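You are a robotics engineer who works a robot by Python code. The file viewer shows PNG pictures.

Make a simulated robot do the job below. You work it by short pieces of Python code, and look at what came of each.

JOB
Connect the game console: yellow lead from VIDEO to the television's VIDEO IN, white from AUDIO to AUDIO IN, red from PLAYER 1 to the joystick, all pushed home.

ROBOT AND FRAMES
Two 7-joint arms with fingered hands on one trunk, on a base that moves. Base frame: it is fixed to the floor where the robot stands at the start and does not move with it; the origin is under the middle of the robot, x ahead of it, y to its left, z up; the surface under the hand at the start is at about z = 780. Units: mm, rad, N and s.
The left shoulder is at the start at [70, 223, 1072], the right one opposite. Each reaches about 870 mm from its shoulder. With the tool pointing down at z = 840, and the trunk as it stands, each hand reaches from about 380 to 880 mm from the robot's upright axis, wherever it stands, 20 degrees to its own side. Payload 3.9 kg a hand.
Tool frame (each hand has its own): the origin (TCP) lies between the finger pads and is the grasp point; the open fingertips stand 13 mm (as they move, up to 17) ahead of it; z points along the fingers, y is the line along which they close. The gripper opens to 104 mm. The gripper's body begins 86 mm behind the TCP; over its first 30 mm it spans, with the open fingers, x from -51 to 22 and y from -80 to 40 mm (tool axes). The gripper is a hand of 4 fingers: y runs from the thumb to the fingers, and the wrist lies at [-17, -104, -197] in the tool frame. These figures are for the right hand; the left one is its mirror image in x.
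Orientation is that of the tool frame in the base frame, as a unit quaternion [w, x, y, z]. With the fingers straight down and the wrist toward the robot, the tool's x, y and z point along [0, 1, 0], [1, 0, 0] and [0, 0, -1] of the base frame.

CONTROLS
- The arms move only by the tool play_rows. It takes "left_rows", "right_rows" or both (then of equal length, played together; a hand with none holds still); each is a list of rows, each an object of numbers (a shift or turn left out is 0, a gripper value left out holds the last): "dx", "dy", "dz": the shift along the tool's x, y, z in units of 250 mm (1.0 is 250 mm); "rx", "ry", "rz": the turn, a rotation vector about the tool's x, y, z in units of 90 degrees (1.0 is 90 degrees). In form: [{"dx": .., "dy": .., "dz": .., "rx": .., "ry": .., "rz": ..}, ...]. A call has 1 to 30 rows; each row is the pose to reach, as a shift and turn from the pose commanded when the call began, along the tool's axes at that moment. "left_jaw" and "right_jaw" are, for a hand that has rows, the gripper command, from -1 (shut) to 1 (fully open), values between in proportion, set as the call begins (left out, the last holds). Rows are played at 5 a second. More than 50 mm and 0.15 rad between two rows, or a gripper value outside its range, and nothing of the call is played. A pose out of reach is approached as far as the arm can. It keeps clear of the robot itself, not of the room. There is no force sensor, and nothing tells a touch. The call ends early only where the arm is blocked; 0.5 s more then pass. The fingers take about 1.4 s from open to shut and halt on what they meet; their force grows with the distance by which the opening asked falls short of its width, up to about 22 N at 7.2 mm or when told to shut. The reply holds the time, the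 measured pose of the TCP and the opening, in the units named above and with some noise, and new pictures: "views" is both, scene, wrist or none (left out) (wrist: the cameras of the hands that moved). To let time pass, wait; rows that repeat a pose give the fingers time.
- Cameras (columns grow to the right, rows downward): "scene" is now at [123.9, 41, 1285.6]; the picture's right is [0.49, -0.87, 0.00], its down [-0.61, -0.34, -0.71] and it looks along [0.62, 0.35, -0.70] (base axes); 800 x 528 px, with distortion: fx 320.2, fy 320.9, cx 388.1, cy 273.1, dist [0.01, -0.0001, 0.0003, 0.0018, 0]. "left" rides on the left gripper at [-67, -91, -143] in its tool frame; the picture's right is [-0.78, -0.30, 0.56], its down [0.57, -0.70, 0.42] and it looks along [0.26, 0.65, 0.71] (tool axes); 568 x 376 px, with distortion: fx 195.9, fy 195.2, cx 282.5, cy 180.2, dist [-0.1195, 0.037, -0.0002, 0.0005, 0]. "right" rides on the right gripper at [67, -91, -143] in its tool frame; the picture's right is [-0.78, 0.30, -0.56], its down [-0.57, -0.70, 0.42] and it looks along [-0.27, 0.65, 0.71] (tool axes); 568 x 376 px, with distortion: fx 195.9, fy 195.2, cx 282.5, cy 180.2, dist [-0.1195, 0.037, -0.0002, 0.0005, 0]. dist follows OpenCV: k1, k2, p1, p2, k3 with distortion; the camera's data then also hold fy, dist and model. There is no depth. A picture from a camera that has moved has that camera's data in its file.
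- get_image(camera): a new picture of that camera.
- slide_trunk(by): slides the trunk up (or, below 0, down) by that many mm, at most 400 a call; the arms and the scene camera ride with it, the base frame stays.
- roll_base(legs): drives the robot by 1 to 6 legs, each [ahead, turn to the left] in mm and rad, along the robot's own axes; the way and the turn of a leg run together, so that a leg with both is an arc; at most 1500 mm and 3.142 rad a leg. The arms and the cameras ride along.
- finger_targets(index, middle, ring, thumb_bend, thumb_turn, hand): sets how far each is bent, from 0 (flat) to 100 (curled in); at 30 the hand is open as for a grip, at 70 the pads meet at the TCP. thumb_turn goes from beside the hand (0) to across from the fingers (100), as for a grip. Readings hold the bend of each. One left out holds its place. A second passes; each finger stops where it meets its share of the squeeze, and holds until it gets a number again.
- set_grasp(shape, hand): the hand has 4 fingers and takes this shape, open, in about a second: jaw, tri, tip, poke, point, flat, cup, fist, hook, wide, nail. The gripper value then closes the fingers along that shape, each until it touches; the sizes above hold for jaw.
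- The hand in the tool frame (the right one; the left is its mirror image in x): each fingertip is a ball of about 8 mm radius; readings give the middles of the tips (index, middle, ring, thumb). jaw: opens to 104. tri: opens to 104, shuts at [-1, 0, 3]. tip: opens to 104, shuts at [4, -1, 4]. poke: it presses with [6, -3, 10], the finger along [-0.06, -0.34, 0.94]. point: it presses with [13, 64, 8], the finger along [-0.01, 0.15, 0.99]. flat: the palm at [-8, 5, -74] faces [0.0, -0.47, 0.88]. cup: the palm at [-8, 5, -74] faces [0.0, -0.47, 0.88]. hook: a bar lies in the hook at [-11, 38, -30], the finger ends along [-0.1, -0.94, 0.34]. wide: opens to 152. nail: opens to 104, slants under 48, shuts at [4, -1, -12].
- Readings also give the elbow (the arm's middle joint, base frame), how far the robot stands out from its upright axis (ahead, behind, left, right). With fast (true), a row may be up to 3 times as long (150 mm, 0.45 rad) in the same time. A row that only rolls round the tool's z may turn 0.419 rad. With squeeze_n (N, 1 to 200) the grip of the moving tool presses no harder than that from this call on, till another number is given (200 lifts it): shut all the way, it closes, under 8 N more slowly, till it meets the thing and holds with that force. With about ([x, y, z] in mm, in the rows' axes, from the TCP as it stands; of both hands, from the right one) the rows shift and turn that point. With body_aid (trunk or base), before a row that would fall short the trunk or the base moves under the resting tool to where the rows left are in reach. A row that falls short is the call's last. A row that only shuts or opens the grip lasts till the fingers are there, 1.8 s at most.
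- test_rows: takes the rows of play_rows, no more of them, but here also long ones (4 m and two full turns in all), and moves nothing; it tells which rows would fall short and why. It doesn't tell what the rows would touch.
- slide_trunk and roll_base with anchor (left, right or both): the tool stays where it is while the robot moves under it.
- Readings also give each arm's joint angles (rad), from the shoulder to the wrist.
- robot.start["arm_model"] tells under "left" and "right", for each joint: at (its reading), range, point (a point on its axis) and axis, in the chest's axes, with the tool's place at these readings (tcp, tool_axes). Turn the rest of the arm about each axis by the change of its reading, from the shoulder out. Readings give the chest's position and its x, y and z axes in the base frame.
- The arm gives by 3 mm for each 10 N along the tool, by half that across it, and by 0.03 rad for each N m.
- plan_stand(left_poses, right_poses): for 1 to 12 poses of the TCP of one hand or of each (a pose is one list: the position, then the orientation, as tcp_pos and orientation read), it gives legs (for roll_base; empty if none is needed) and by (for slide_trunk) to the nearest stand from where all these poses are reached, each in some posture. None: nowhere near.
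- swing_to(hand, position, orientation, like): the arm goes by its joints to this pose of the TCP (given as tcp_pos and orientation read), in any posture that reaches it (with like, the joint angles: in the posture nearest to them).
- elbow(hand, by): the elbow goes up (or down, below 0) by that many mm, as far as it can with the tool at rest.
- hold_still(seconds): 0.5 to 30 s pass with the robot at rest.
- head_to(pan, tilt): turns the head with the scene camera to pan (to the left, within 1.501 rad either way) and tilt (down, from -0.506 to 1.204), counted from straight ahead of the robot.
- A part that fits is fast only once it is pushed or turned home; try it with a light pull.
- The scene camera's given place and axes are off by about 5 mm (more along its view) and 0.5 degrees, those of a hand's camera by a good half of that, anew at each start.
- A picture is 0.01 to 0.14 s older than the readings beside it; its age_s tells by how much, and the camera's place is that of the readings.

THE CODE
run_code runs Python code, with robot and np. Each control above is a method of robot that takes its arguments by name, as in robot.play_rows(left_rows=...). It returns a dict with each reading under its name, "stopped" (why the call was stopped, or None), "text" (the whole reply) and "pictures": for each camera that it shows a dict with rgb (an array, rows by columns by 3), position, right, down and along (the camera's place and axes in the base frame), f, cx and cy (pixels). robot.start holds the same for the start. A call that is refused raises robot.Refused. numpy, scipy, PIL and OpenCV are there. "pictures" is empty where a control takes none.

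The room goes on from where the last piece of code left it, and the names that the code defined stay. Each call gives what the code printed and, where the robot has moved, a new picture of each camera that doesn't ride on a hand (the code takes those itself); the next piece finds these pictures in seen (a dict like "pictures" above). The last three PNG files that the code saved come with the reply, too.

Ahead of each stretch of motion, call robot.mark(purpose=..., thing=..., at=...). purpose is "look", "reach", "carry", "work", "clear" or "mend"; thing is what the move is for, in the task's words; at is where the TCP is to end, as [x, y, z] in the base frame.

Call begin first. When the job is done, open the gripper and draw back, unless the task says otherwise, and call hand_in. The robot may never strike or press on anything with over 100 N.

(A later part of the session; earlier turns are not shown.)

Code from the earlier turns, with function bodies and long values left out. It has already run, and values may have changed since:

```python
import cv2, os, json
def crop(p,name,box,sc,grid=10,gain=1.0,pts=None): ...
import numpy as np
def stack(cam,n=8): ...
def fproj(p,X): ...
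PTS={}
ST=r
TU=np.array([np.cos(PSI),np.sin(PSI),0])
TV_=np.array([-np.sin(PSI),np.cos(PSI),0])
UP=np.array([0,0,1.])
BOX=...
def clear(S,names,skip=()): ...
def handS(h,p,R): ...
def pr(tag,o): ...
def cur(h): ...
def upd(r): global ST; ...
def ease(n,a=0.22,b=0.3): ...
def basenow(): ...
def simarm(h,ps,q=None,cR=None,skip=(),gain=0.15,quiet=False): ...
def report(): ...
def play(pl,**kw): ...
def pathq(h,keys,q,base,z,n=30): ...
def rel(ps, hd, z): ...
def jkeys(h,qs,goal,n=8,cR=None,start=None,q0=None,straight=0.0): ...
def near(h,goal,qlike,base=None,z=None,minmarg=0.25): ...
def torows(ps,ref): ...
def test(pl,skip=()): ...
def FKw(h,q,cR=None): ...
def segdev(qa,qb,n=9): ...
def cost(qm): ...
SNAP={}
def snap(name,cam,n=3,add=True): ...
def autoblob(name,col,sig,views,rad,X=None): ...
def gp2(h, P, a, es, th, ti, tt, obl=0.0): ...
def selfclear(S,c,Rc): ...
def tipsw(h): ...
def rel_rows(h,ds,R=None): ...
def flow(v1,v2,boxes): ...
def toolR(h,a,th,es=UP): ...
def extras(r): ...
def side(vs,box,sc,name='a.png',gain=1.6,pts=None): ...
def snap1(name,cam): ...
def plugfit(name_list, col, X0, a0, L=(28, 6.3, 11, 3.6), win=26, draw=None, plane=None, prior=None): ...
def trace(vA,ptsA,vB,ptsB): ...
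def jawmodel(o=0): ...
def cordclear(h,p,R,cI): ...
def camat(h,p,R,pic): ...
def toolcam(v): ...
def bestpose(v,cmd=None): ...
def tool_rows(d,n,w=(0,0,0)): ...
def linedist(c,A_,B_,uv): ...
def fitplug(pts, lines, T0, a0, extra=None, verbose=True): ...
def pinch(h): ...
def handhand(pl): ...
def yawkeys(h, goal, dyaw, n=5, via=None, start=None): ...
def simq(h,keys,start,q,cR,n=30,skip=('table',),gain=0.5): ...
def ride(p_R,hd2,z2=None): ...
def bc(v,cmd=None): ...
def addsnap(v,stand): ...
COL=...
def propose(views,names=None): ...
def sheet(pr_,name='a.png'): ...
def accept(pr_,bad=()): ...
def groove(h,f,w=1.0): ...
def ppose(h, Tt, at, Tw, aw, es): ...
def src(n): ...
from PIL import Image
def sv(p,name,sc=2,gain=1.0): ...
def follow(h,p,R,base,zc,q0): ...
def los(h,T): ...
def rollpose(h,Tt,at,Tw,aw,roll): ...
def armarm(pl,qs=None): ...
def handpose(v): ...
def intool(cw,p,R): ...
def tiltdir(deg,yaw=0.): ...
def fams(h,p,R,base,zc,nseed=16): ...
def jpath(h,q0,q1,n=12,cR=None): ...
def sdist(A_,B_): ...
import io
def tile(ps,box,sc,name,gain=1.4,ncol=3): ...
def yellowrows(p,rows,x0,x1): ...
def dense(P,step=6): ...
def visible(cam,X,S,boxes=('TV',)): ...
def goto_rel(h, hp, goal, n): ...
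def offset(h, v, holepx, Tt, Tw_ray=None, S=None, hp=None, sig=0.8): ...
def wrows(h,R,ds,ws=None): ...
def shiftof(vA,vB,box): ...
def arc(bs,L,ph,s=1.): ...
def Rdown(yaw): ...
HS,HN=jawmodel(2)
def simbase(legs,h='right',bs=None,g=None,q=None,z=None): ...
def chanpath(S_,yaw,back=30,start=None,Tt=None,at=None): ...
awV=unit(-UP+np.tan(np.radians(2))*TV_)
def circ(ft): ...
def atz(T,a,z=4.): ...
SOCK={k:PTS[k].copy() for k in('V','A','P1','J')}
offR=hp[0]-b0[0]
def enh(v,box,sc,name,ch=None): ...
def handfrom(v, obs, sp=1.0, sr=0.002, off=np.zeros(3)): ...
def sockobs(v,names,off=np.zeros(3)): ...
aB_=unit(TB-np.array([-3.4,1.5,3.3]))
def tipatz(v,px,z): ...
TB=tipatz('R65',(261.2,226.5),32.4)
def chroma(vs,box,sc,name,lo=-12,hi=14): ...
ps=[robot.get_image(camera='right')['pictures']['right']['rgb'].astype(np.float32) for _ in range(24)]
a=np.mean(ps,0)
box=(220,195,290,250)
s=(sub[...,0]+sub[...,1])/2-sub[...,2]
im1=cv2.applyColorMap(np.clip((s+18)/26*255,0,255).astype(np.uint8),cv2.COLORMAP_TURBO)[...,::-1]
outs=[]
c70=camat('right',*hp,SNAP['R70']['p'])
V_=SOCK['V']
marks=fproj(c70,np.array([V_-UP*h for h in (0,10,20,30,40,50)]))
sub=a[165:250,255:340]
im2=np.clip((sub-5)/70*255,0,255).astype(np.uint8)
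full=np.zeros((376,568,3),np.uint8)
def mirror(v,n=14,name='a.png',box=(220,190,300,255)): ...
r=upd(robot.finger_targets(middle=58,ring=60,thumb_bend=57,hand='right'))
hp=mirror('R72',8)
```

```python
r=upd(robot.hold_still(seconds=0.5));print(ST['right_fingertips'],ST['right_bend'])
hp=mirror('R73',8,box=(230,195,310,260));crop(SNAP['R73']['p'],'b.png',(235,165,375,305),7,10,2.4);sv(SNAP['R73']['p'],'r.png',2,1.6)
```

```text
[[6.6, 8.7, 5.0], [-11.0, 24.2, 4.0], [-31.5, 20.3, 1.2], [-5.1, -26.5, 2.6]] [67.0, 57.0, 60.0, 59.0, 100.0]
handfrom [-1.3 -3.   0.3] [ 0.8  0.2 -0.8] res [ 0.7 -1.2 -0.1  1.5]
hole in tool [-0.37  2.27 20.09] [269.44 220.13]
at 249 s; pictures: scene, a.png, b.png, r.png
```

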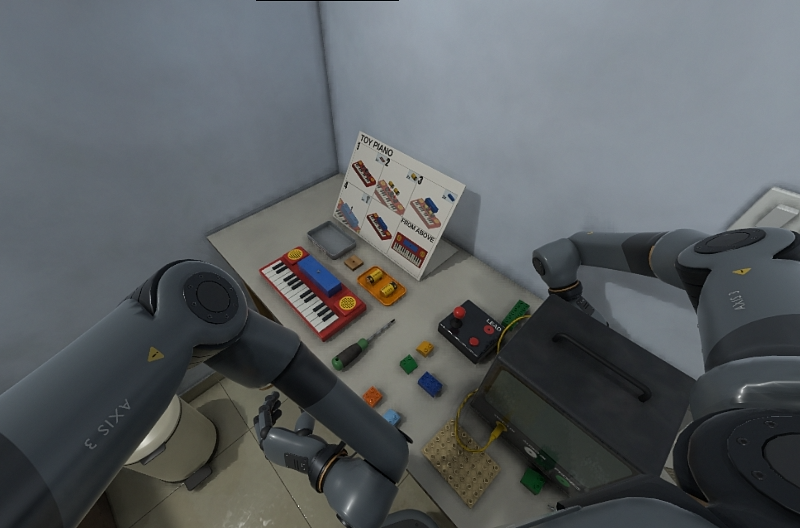

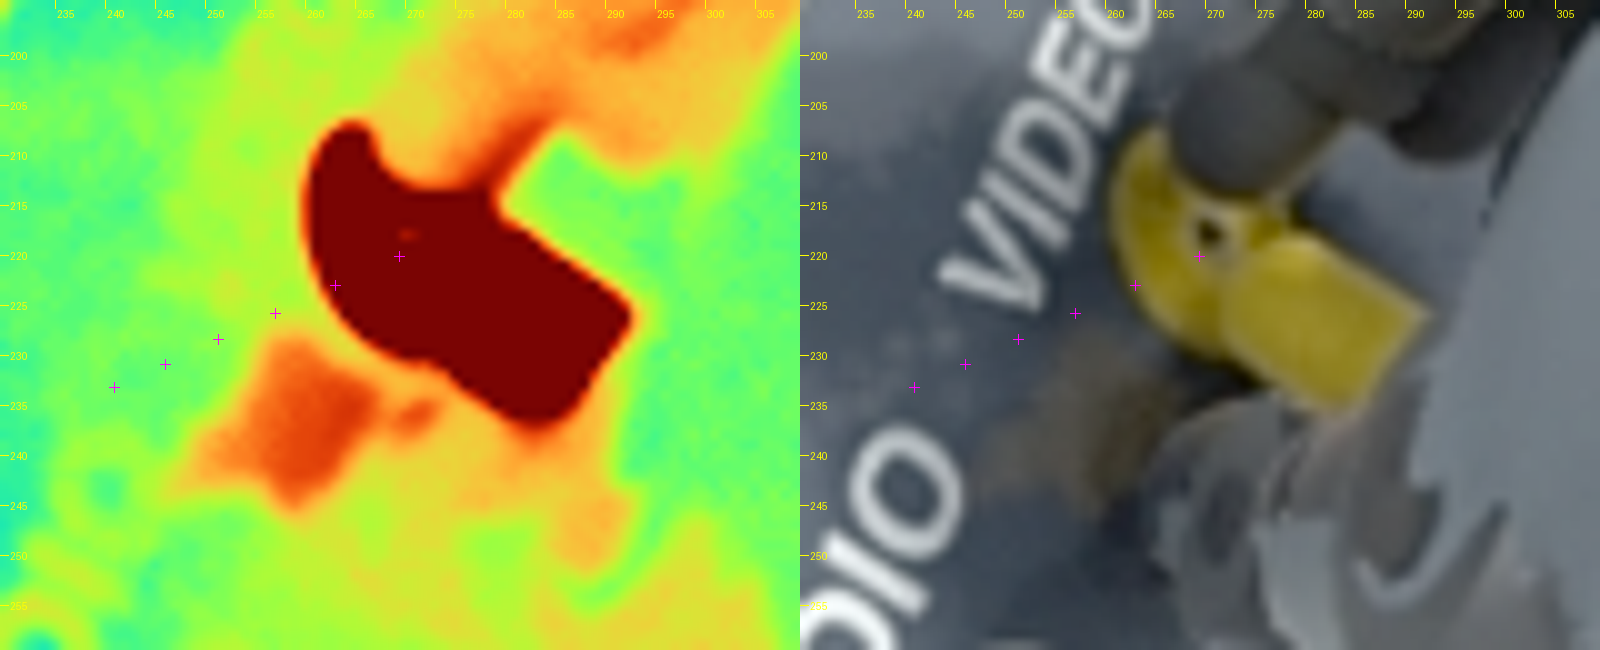

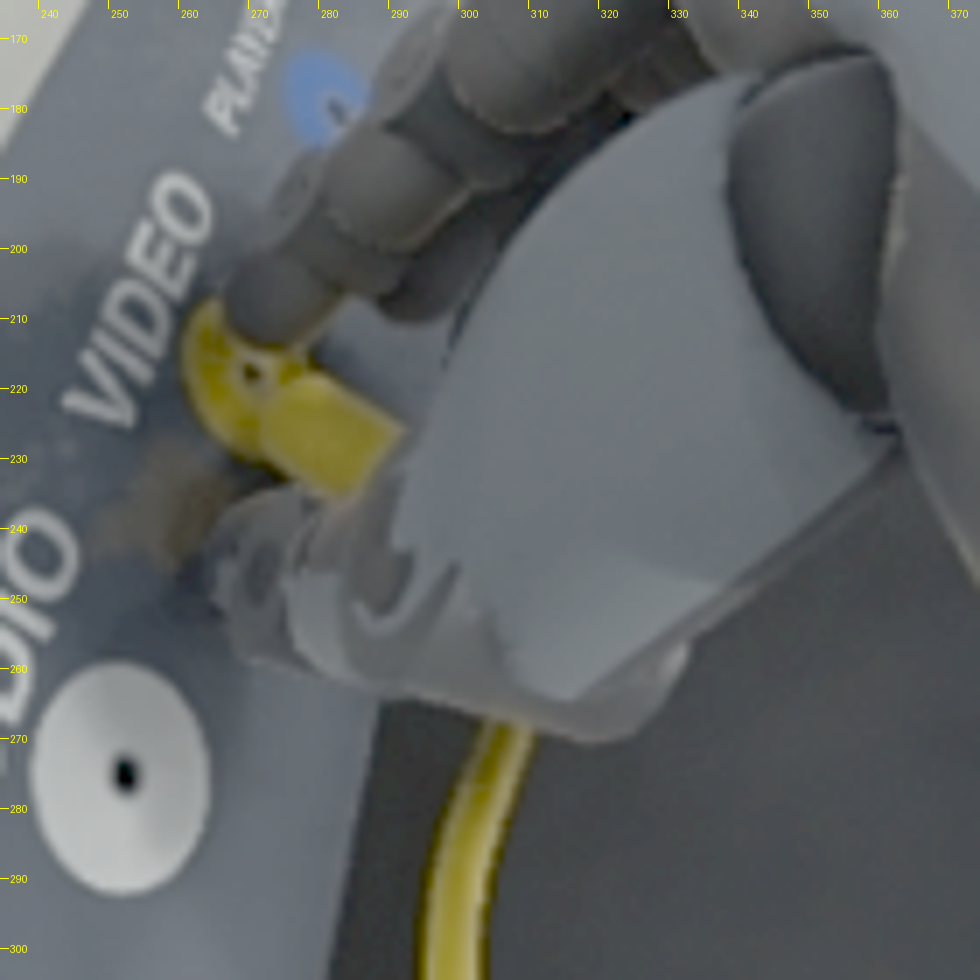

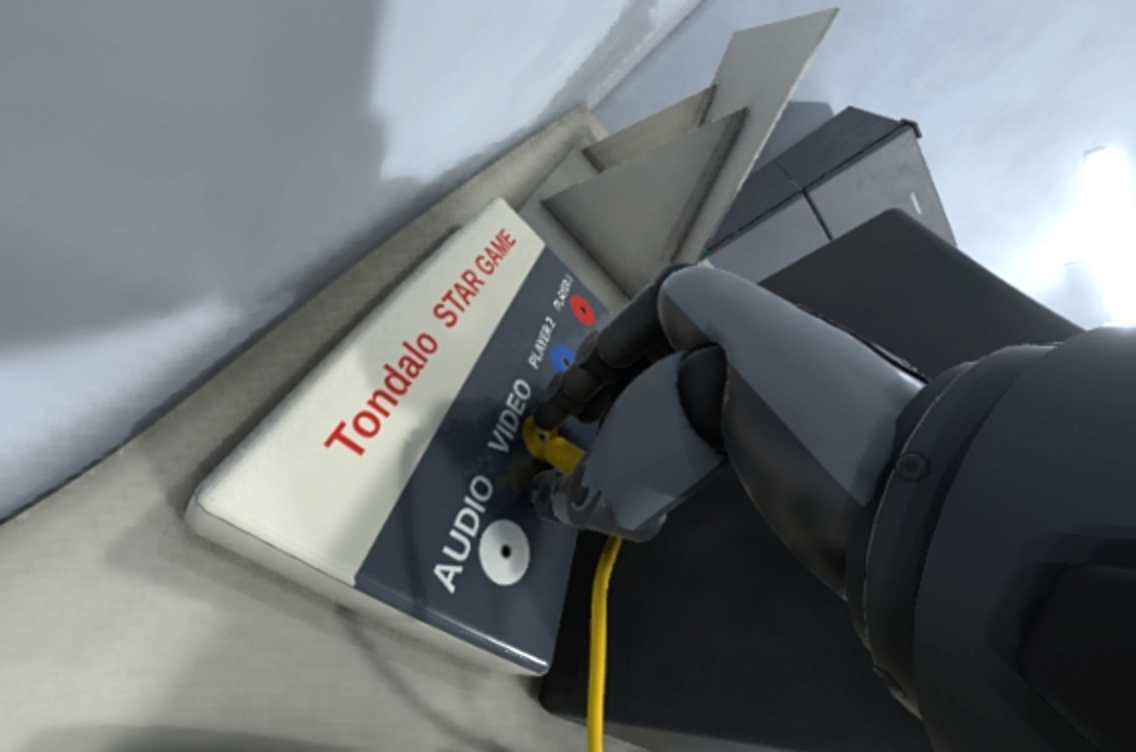

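```python
hp=mirror('R74',24,box=(230,195,310,260));enh('R74',(260,208,286,236),20,'b.png')
a=SNAP['R74']['f'];box=(238,215,298,255);sub=a[box[1]:box[3],box[0]:box[2]];s=(sub[...,0]+sub[...,1])/2-sub[...,2]
full=np.zeros((376,568,3),np.uint8);full[box[1]:box[3],box[0]:box[2]]=np.clip((s[...,None]+12)/22*255,0,255);crop(full,'c.png',box,18,5,1.0)
print(ST['right_fingertips'],[(o[1].round(1)) for o in sockobs('R74',['A','P1'],offR)])
```

```text
handfrom [-1.3 -3.   0.4] [ 0.8  0.2 -0.8] res [ 0.7 -1.2 -0.1  1.5]
hole in tool [-0.37  2.27 20.1 ] [269.43 220.13]
[[6.6, 8.7, 5.0], [-11.0, 24.2, 4.0], [-31.5, 20.3, 1.2], [-5.1, -26.5, 2.6]] [array([250. , 279.3]), array([290.7, 154.7])]
at 249 s; pictures: a.png, b.png, c.png
```

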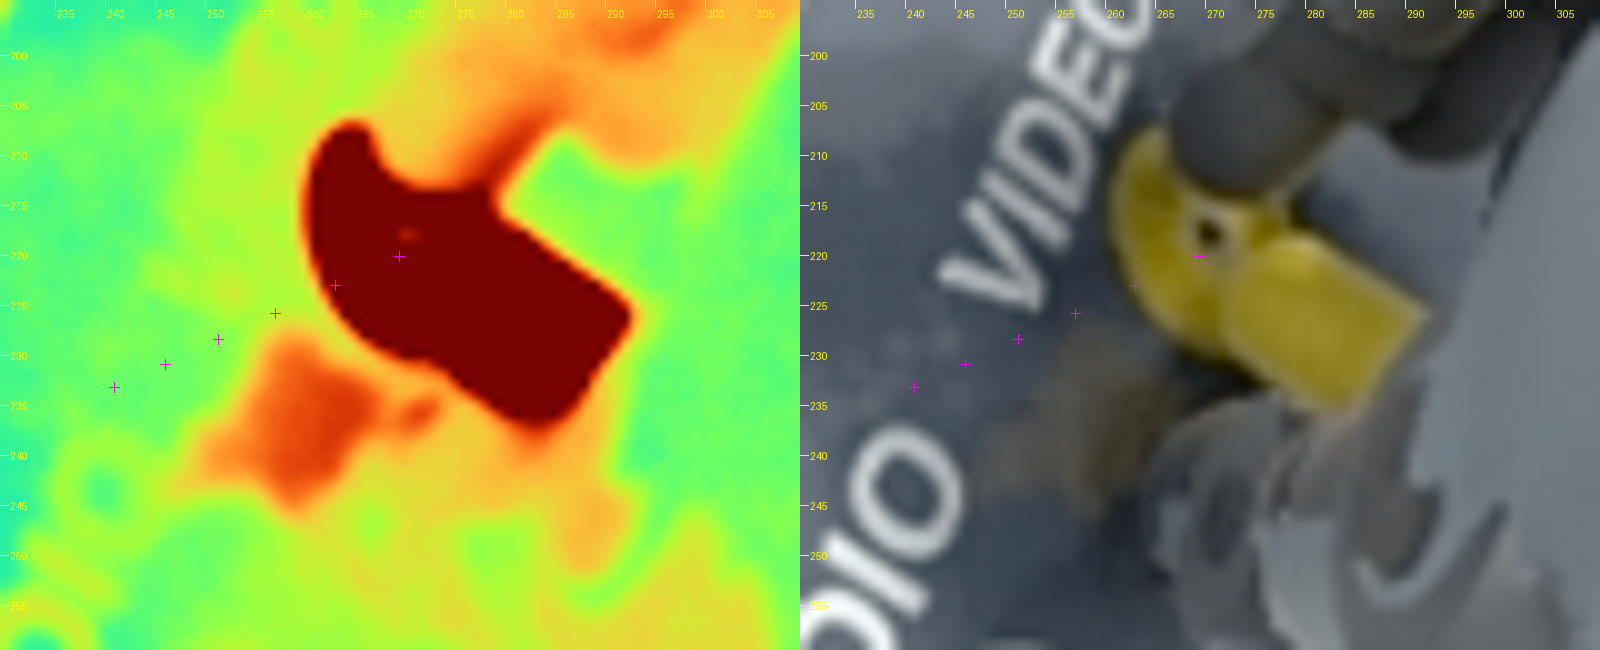

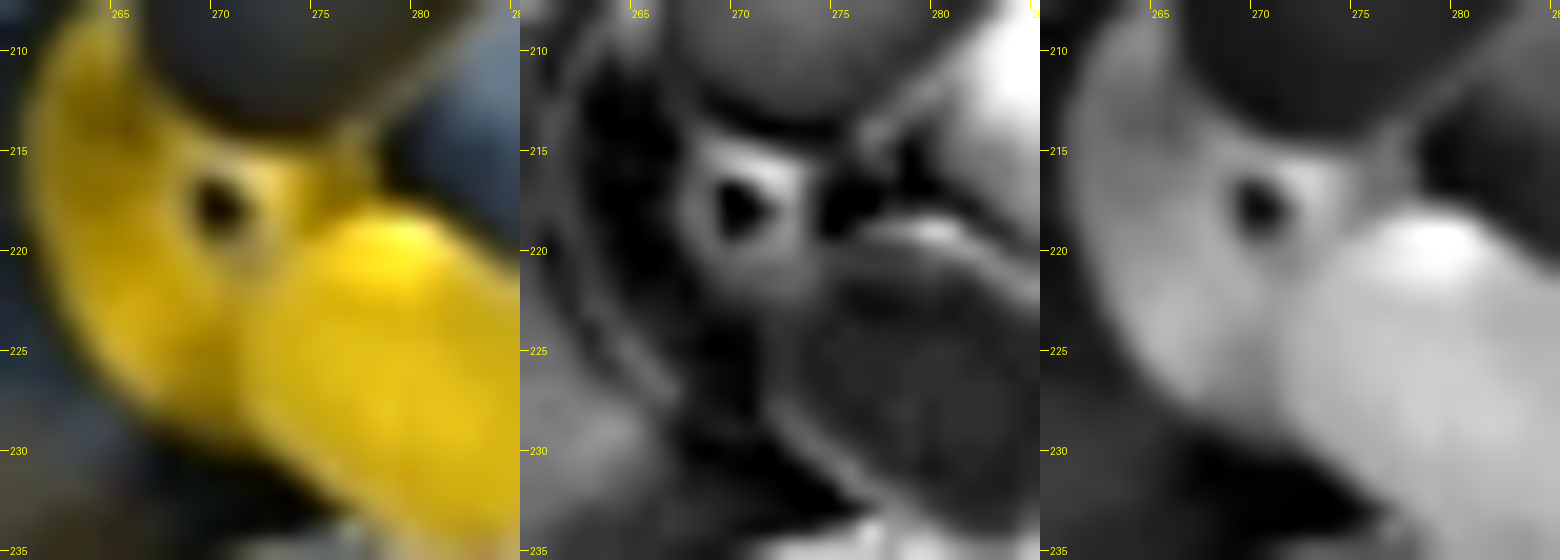

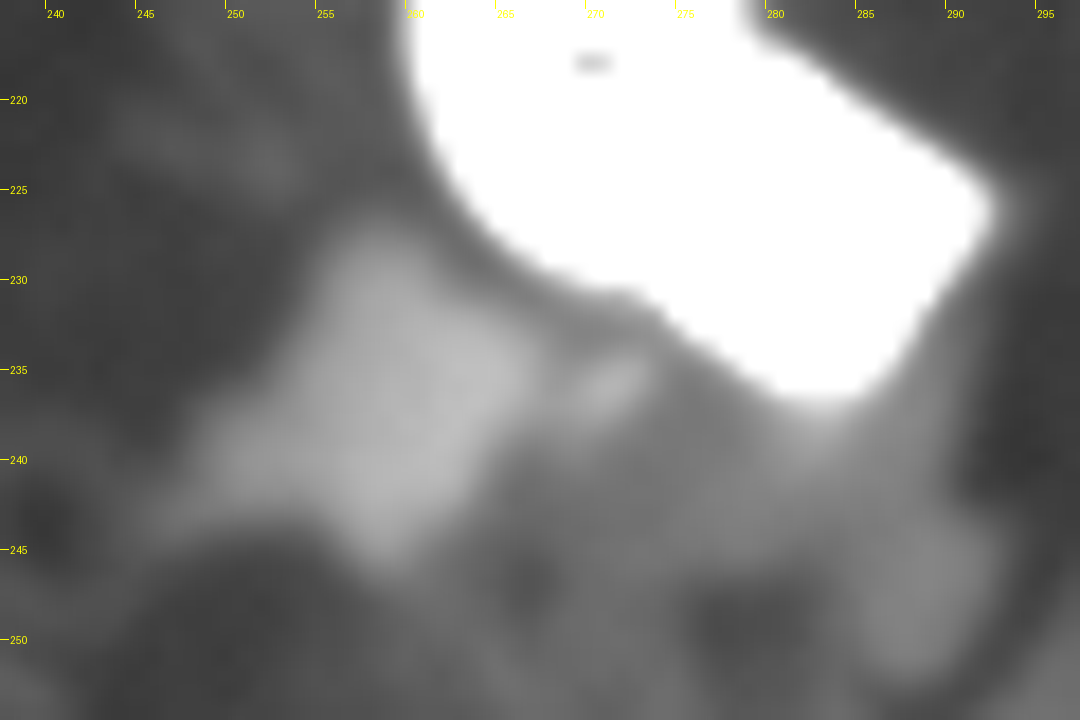

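```python
import inspect
snap('n1','right',10,add=False)
sv(SNAP['n1']['p'],'a.png',2,1.5)
crop(SNAP['n1']['p'],'b.png',(230,180,340,280),9,10,1.6)
```

```text
at 249 s; pictures: a.png, b.png
```

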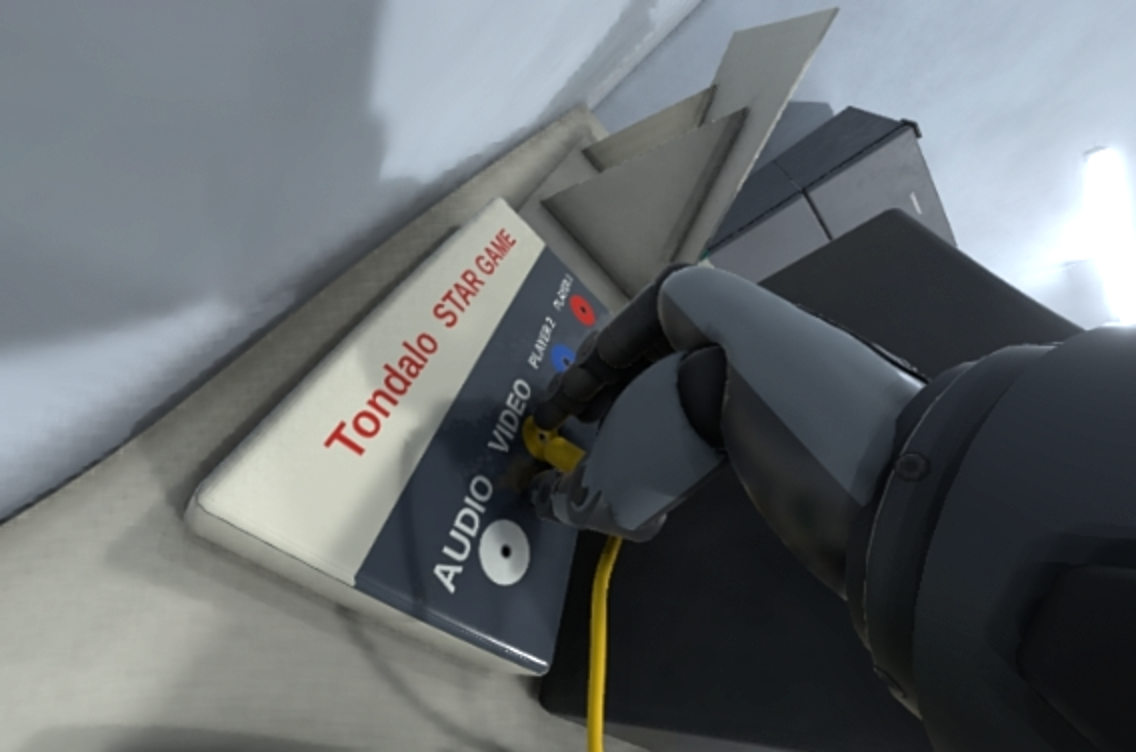

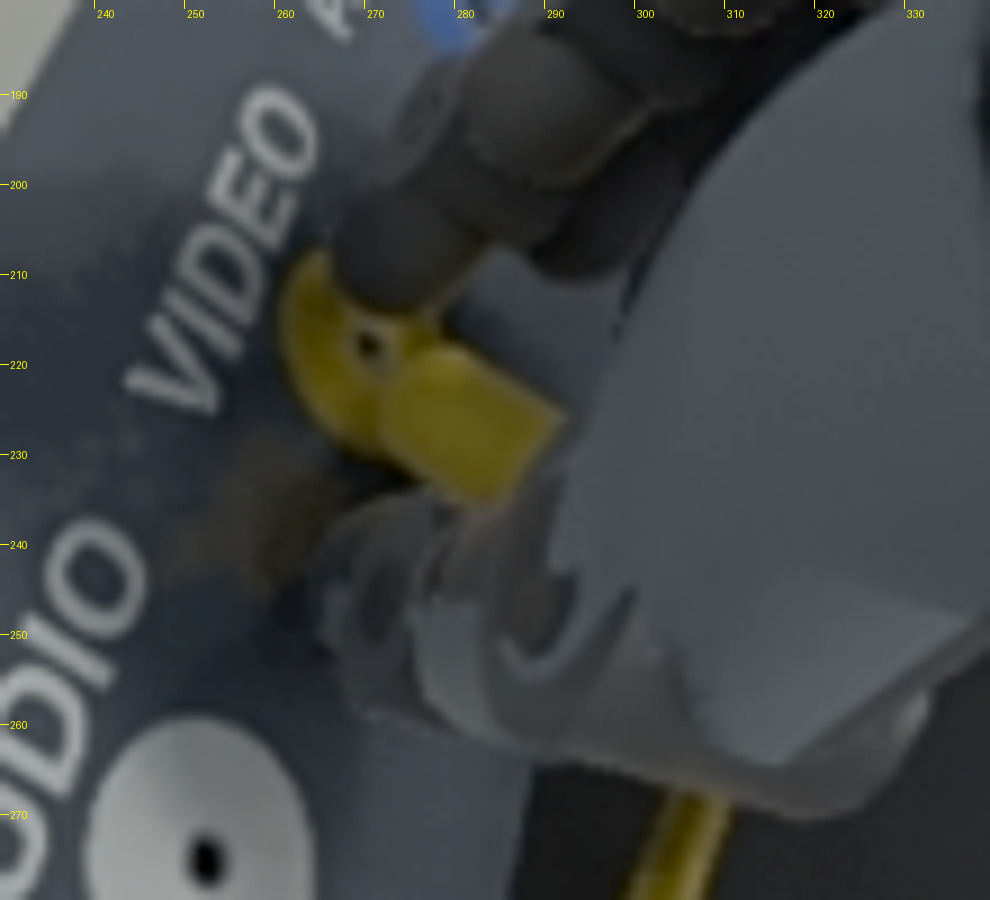

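```python
r=robot.get_image(camera='right');print(r['text']);print(r.keys())
print(TB,aB_,awV, offR, V_)
```

```text
taken
dict_keys(['stopped', 'text', 'taken', 'pictures'])
[ 0.5  -2.32 32.4 ] [ 0.17 -0.08  0.98] [-0.    0.03 -1.  ] [ 1.02 -0.02 -0.34] [695.13 678.58 822.01]
at 249 s; pictures: none, as the robot has not moved
```

```python
r=upd(robot.hold_still(seconds=0.5));print(r['text'])
snap('n2','right',10,add=False)
side(['n1','n2'],(240,190,330,275),7)
```

```text
time: 249.4
left_tcp_pos: [115.8, 962.9, 923.8]
left_orientation: [0.433, -0.417, 0.728, 0.331]
left_width: 24.6
left_shape: jaw
left_bend: [61.0, 61.0, 61.0, 60.0, 100.0]
left_fingertips: [[-9.3, 19.3, 3.6], [11.5, 20.5, 2.5], [31.5, 19.5, 0.1], [-1.0, -20.8, 3.4]]
left_joint angles: [1.459, -0.014, -2.251, 1.681, -2.208, 2.005, 1.082]
left_elbow: [79.3, 942.7, 1253.3]
right_tcp_pos: [697.2, 687.6, 841.5]
right_orientation: [0.075, 0.994, 0.041, -0.068]
right_width: 27.1
right_shape: fingers
right_bend: [63.0, 57.0, 60.0, 58.0, 100.0]
right_fingertips: [[8.4, 13.9, 5.3], [-11.0, 24.2, 4.0], [-31.5, 20.3, 1.2], [-5.1, -26.5, 2.6]]
right_joint angles: [0.941, 1.145, -1.747, 0.848, -1.496, 1.545, -0.668]
right_elbow: [556.7, 612.3, 1256.8]
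trunk travel left (down, up): [-765.0, 175.0]
robot x, y, heading: [40.9, 569.0, 1.139]
stands out: [556.0, 239.0, 298.0, 593.0]
chest position: [44.9, 568.2, 1314.7]
chest axes: [[0.4198, 0.9076, -0.0002], [-0.9076, 0.4198, 0.0001], [0.0002, 0.0001, 1.0]]
head pan, tilt: [-0.251, 0.848]
at 250 s; pictures: scene, a.png
```

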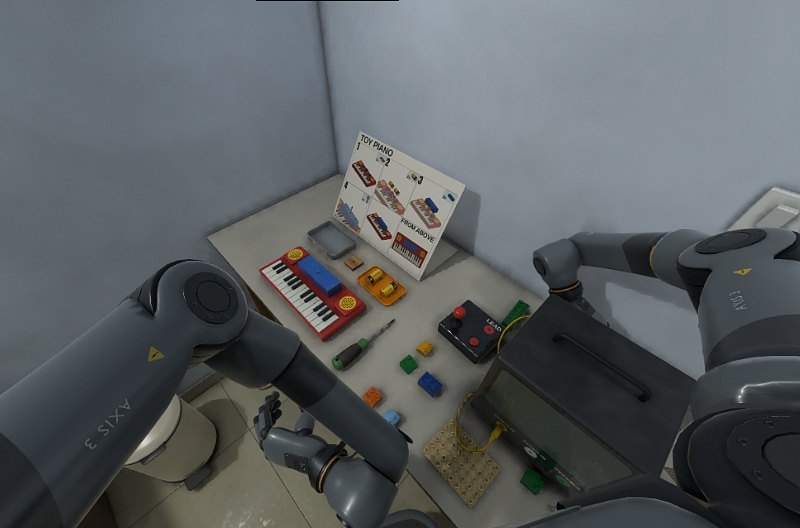

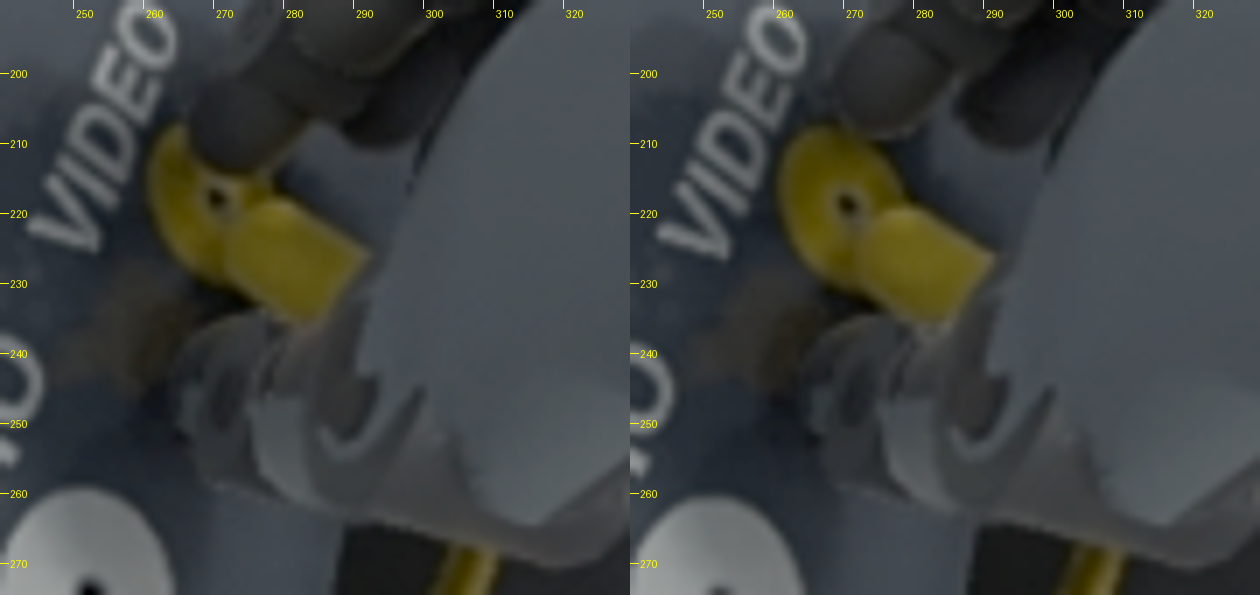

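```python
print(BOX)
p,R=cur('right')
d1=-10.3*TU+6*TV_+11.8*UP
pl={'right':[(p+d1*s,R) for s in ease(4)]}
test(pl)
print(clear(handS('right',p+d1,R),HN,skip=('console',)))
```

```text
{'TV': ((480, 477, 700), (678, 724, 1017)), 'handle': ((573, 525, 1000), (595, 675, 1046)), 'cons': ((706, 468, 700), (845, 719, 820)), 'wall': ((872, -900, 0), (1000, 2000, 2500)), 'switch': ((855, 410, 1150), (900, 578, 1245)), 'table': ((283, -190, 600), (872, 1600, 780)), 'joy': ((571, 767, 700), (692, 896, 816)), 'knob': ((np.float64(590.7345209240029), np.float64(850.6252143106867), 800), (np.float64(622.7345209240029), np.float64(882.6252143106867), 885)), 'plate': ((321, 600, 700), (419, 731, 790.5))}
right 4 rows hand (9.9, 'cons', 'thumb', 0) arm (21.0, 'TV', 'fore', 0) marg (0.45, 6, 2) self 202.9 q [ 0.96  1.18 -1.75  0.94 -1.5   1.56 -0.62] elbow [ 562.  608. 1267.]
['every row is in reach']
(19.1, 'cons', 'thumb')
at 250 s; pictures: scene
```

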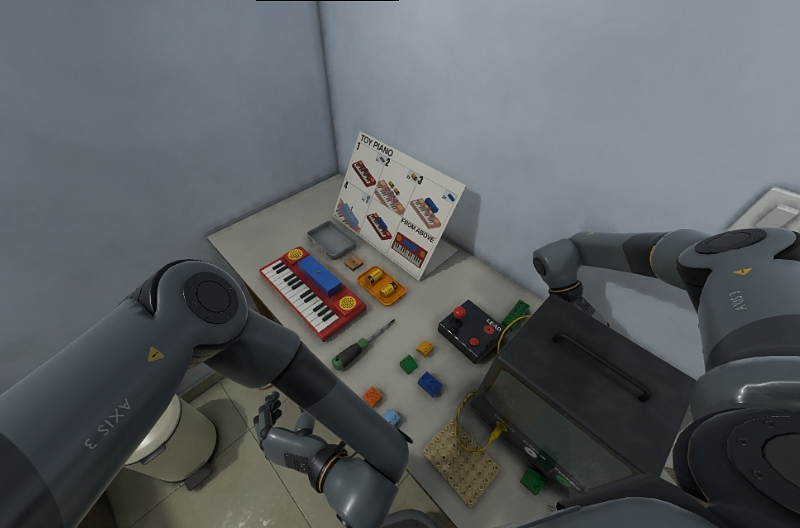

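```python
robot.mark(purpose='mend',thing='yellow lead, console plug',at=(p+d1).tolist())
r=upd(robot.play_rows(right_rows=wrows('right',R,[d1*s for s in ease(3)])));print(r['stopped'],r['right_tcp_pos'],r['right_bend'],r['right_fingertips'])
snap('n3','right',10,add=False)
side(['n2','n3'],(240,180,330,275),7)
```

```text
None [686.2, 692.3, 852.3] [52.0, 57.0, 60.0, 56.0, 100.0] [[9.0, 30.1, 3.9], [-11.0, 24.2, 4.0], [-31.5, 20.3, 1.2], [-5.1, -26.5, 2.6]]
at 251 s; pictures: scene, a.png
```

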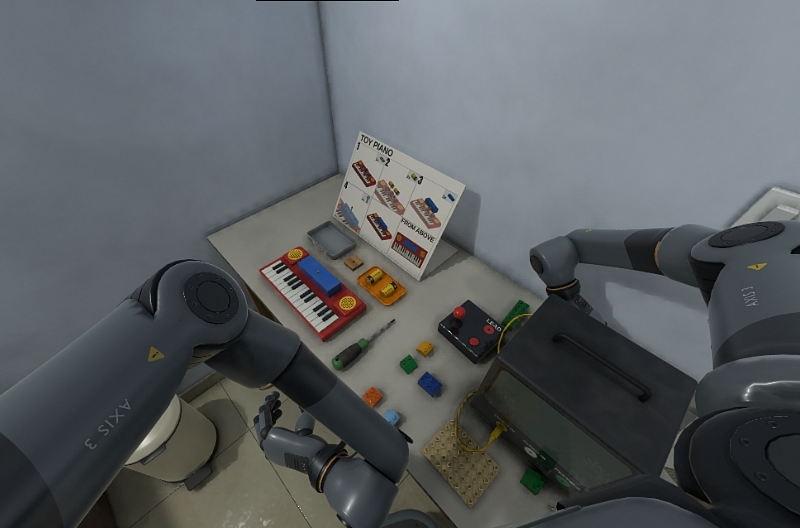

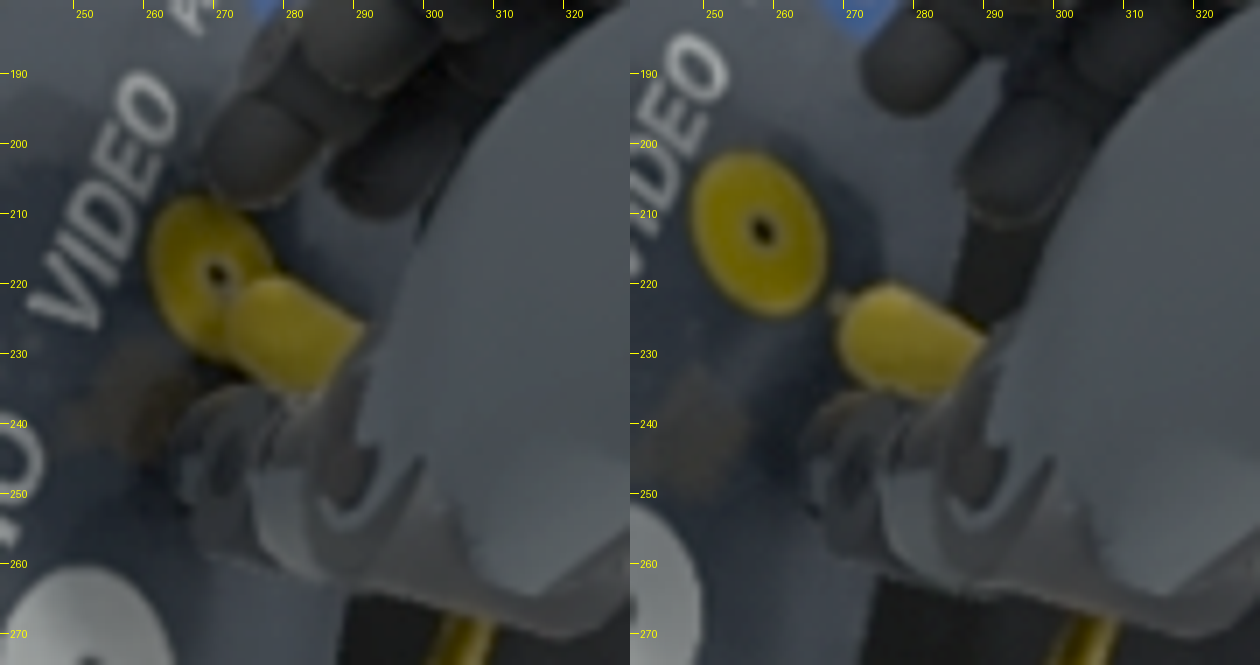

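```python
print(COL.keys(),PTS.keys())
hp=mirror('n4',20,'a.png',(232,195,300,262))
sv(SNAP['n4']['p'],'b.png',2,1.6)
```

```text
dict_keys(['P1', 'P2', 'V', 'A', 'J', 'VIN', 'AIN', 'knob', 'ybr', 'bbr', 'gbr', 'obr', 'orange', 'teal1', 'purple']) dict_keys(['c0', 'c1', 'c2', 'c3', 'c4', 'c5', 'c6', 'c7', 'c8', 'c9', 'c10', 'c11', 'c12', 'c13', 'P1', 'P2', 'knob', 'VIN', 'bluer', 'teal1', 'purple', 'teal2', 'orange', 'V', 'A', 'J', 'AIN', 'ybr', 'bbr', 'gbr', 'obr'])
handfrom [-0.5 -2.9  0. ] [ 0.9  0.2 -0.5] res [ 0.7 -1.2 -0.5  1.2]
hole in tool [11.09  6.12 29.76] [257.17 213.85]
at 251 s; pictures: a.png, b.png
```

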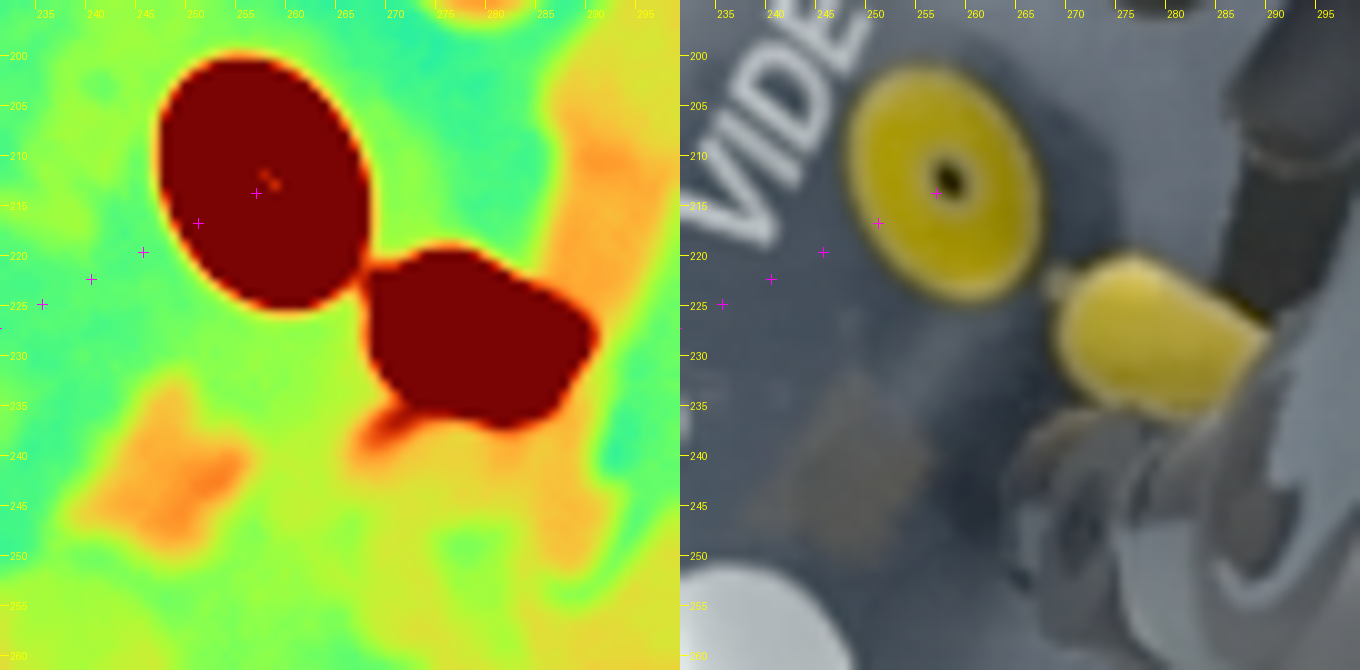

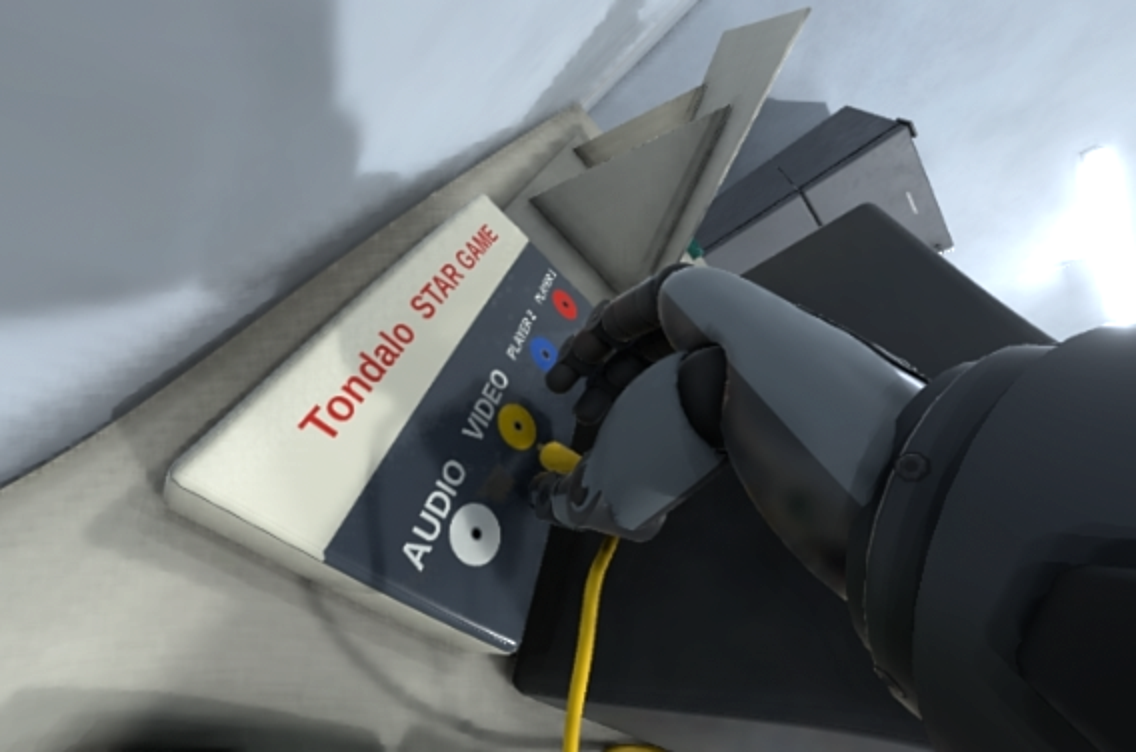

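```python
def mircam(cam,z=820.):
    q=dict(cam);M=np.diag([1,1,-1.]);q['position']=M@cam['position']+np.array([0,0,2*z])
    for k in('right','down','along'): q[k]=M@cam[k]
    return q
ob=sockobs('n4',['P1','V'],offR);print(ob)
hp=handfrom('n4',[(V_,np.array([258.3,212.4]),0.3),(PTS['A'],np.array([238.4,266.6]),0.5),ob[0]],off=offR)
cam=camat('right',*hp,SNAP['n4']['p']);ct=toolcam('n4');cm=intool(mircam(cam),*hp)
T_,a_=fitplug([(ct,0,np.array([268.7,222.6]),0.7),(ct,14,np.array([275.3,226.8]),1.0),(cm,14,np.array([253,236.5]),1.0),(cm,0,np.array([260.5,226.5]),1.5)],[(ct,np.array([286.5,232.7]),0.5),(cm,np.array([243.5,248.5]),1.0)],np.array([0,0,20.]),np.array([.3,.4,.8]))
for s in (0,14,28,42,53): print(s,(T_-s*a_).round(1))
pts=np.vstack([fproj(c,np.array([T_-s*a_ for s in (0,14,42,53)])) for c in (ct,cm)])
crop(SNAP['n4']['p'],'a.png',(228,195,318,275),12,5,1.9,pts=pts)
print('hole',hp[1].T@(V_-hp[0]),'up',hp[1].T@UP)
```

```text
[(array([704.51, 559.  , 822.27]), array([281.89, 151.83]), 0.4), (array([695.13, 678.58, 822.01]), array([257.88, 212.91]), 0.4)]
handfrom [ 0.2 -0.1  0.2] [-0.9 -0.1 -1.4] res [ 0.6  0.3 -1.5 -0.6  0.9  0.1]
tip [-3.31  2.97 26.69] a [0.25 0.45 0.86] res [-0.1  0.2  0.3 -0.1 -0.1 -0.3 -0.1 -0.  -0.1 -0. ] sd [0.73 0.7  0.85 2.67 1.56]
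0 [-3.3  3.  26.7]
14 [-6.8 -3.3 14.6]
28 [-10.3  -9.5   2.6]
42 [-13.7 -15.7  -9.4]
53 [-16.5 -20.6 -18.9]
hole [10.19  8.73 30.43] up [-0.14  0.14 -0.98]
at 251 s; pictures: a.png
```

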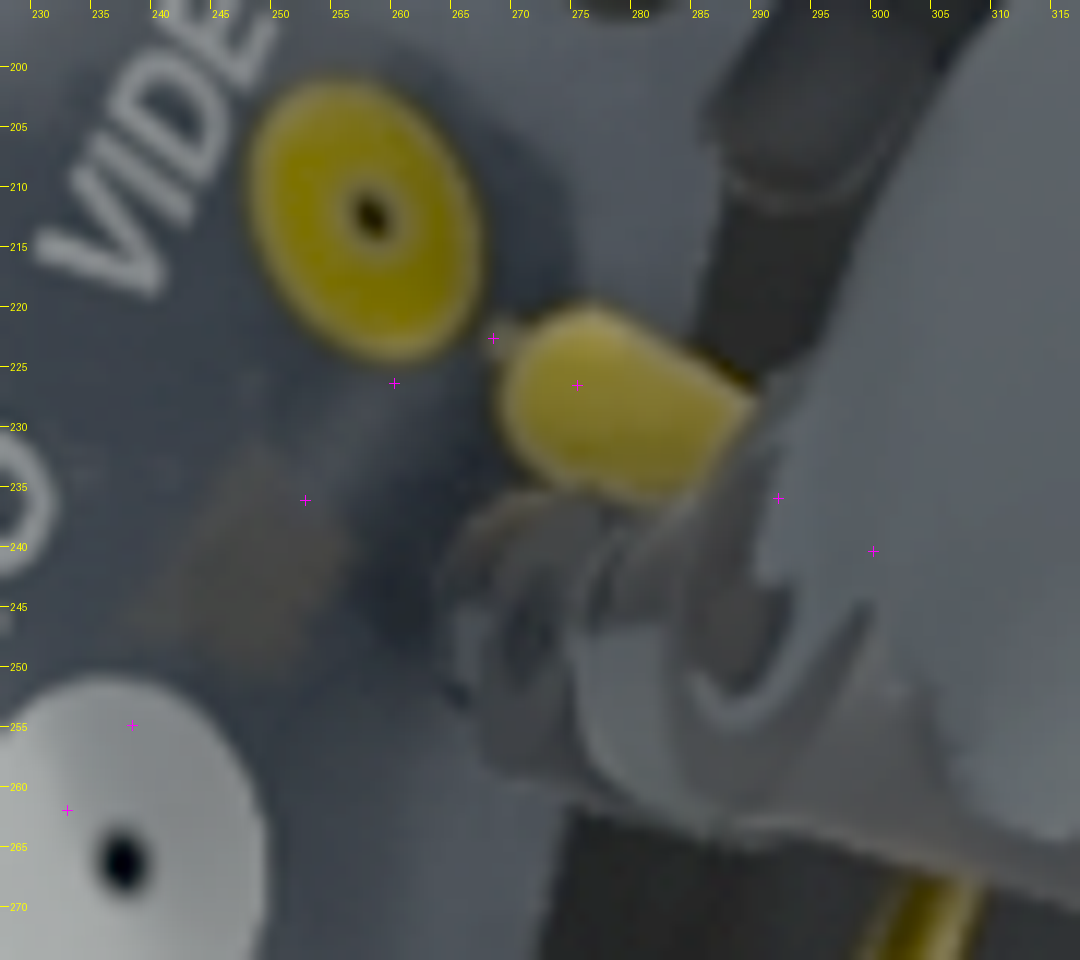

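```python
def fing(**k):
    r=upd(robot.finger_targets(hand='right',**k));print(r['time'],r['stopped'],r['right_bend'],r['right_fingertips'],r['right_width']);return r
robot.mark(purpose='mend',thing='yellow lead, console plug',at=list(ST['right_tcp_pos']))
fing(index=66,middle=66,thumb_turn=94)
snap('n5','right',10,add=False)
side(['n4','n5'],(240,180,330,275),7)
```

```text
251.8 None [65.0, 66.0, 60.0, 58.0, 95.0] [[8.2, 14.2, 3.9], [-11.0, 12.4, 3.1], [-31.5, 20.3, 1.2], [8.2, -27.9, 2.9]] 27.3
at 252 s; pictures: scene, a.png
```

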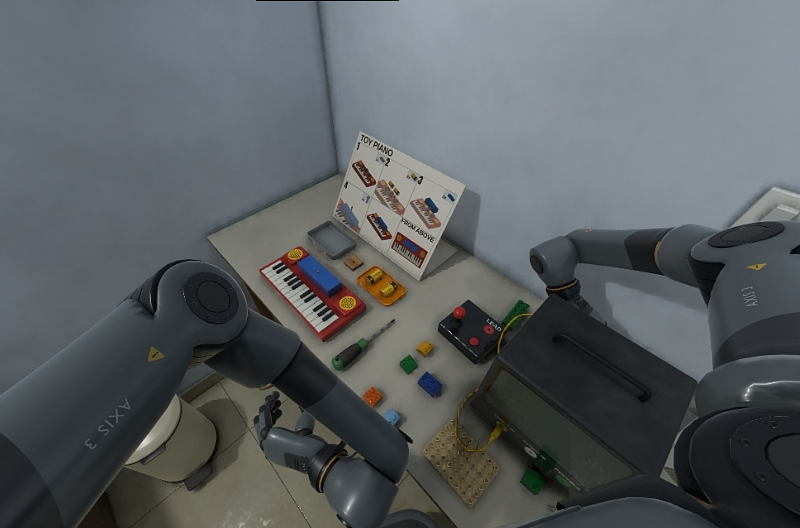

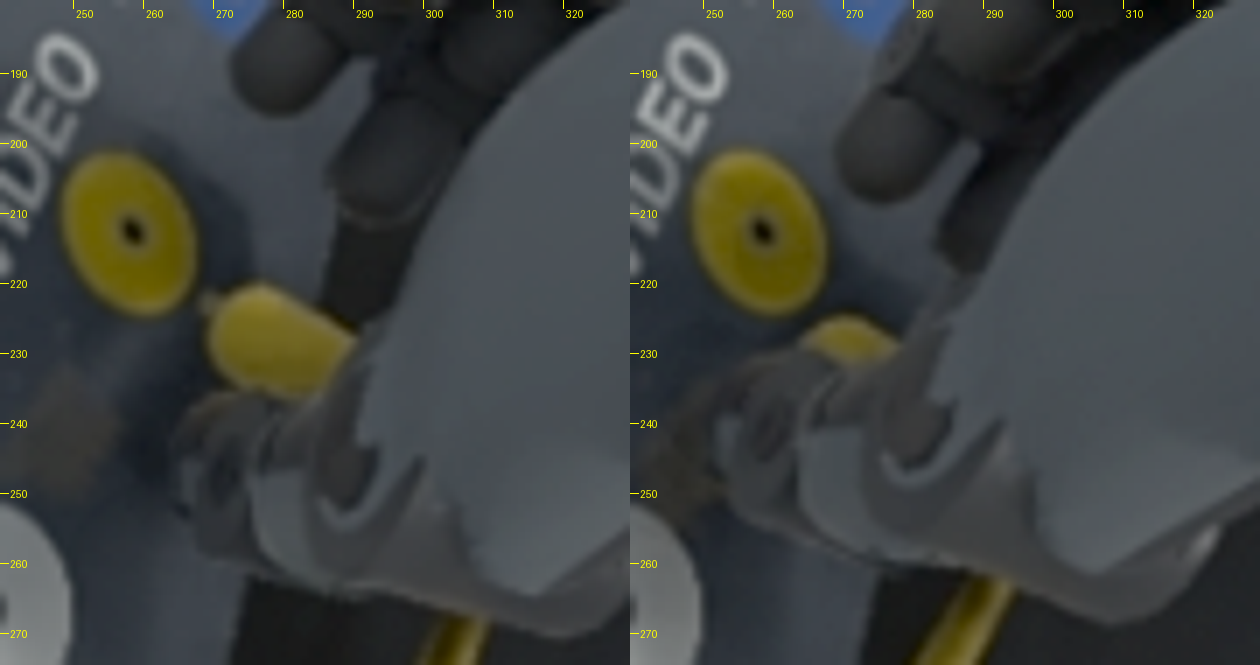

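```python
hp_=mirror('n6',24,'a.png',(228,200,296,267))
crop(SNAP['n6']['p'],'b.png',(200,170,400,376),5,10,1.8)
```

```text
handfrom [-1.1 -3.9 -0.1] [1.7 0.3 0. ] res [ 1.4 -1.5 -1.4  1.6]
hole in tool [11.68  5.01 29.34] [256.5 214.3]
at 252 s; pictures: a.png, b.png
```

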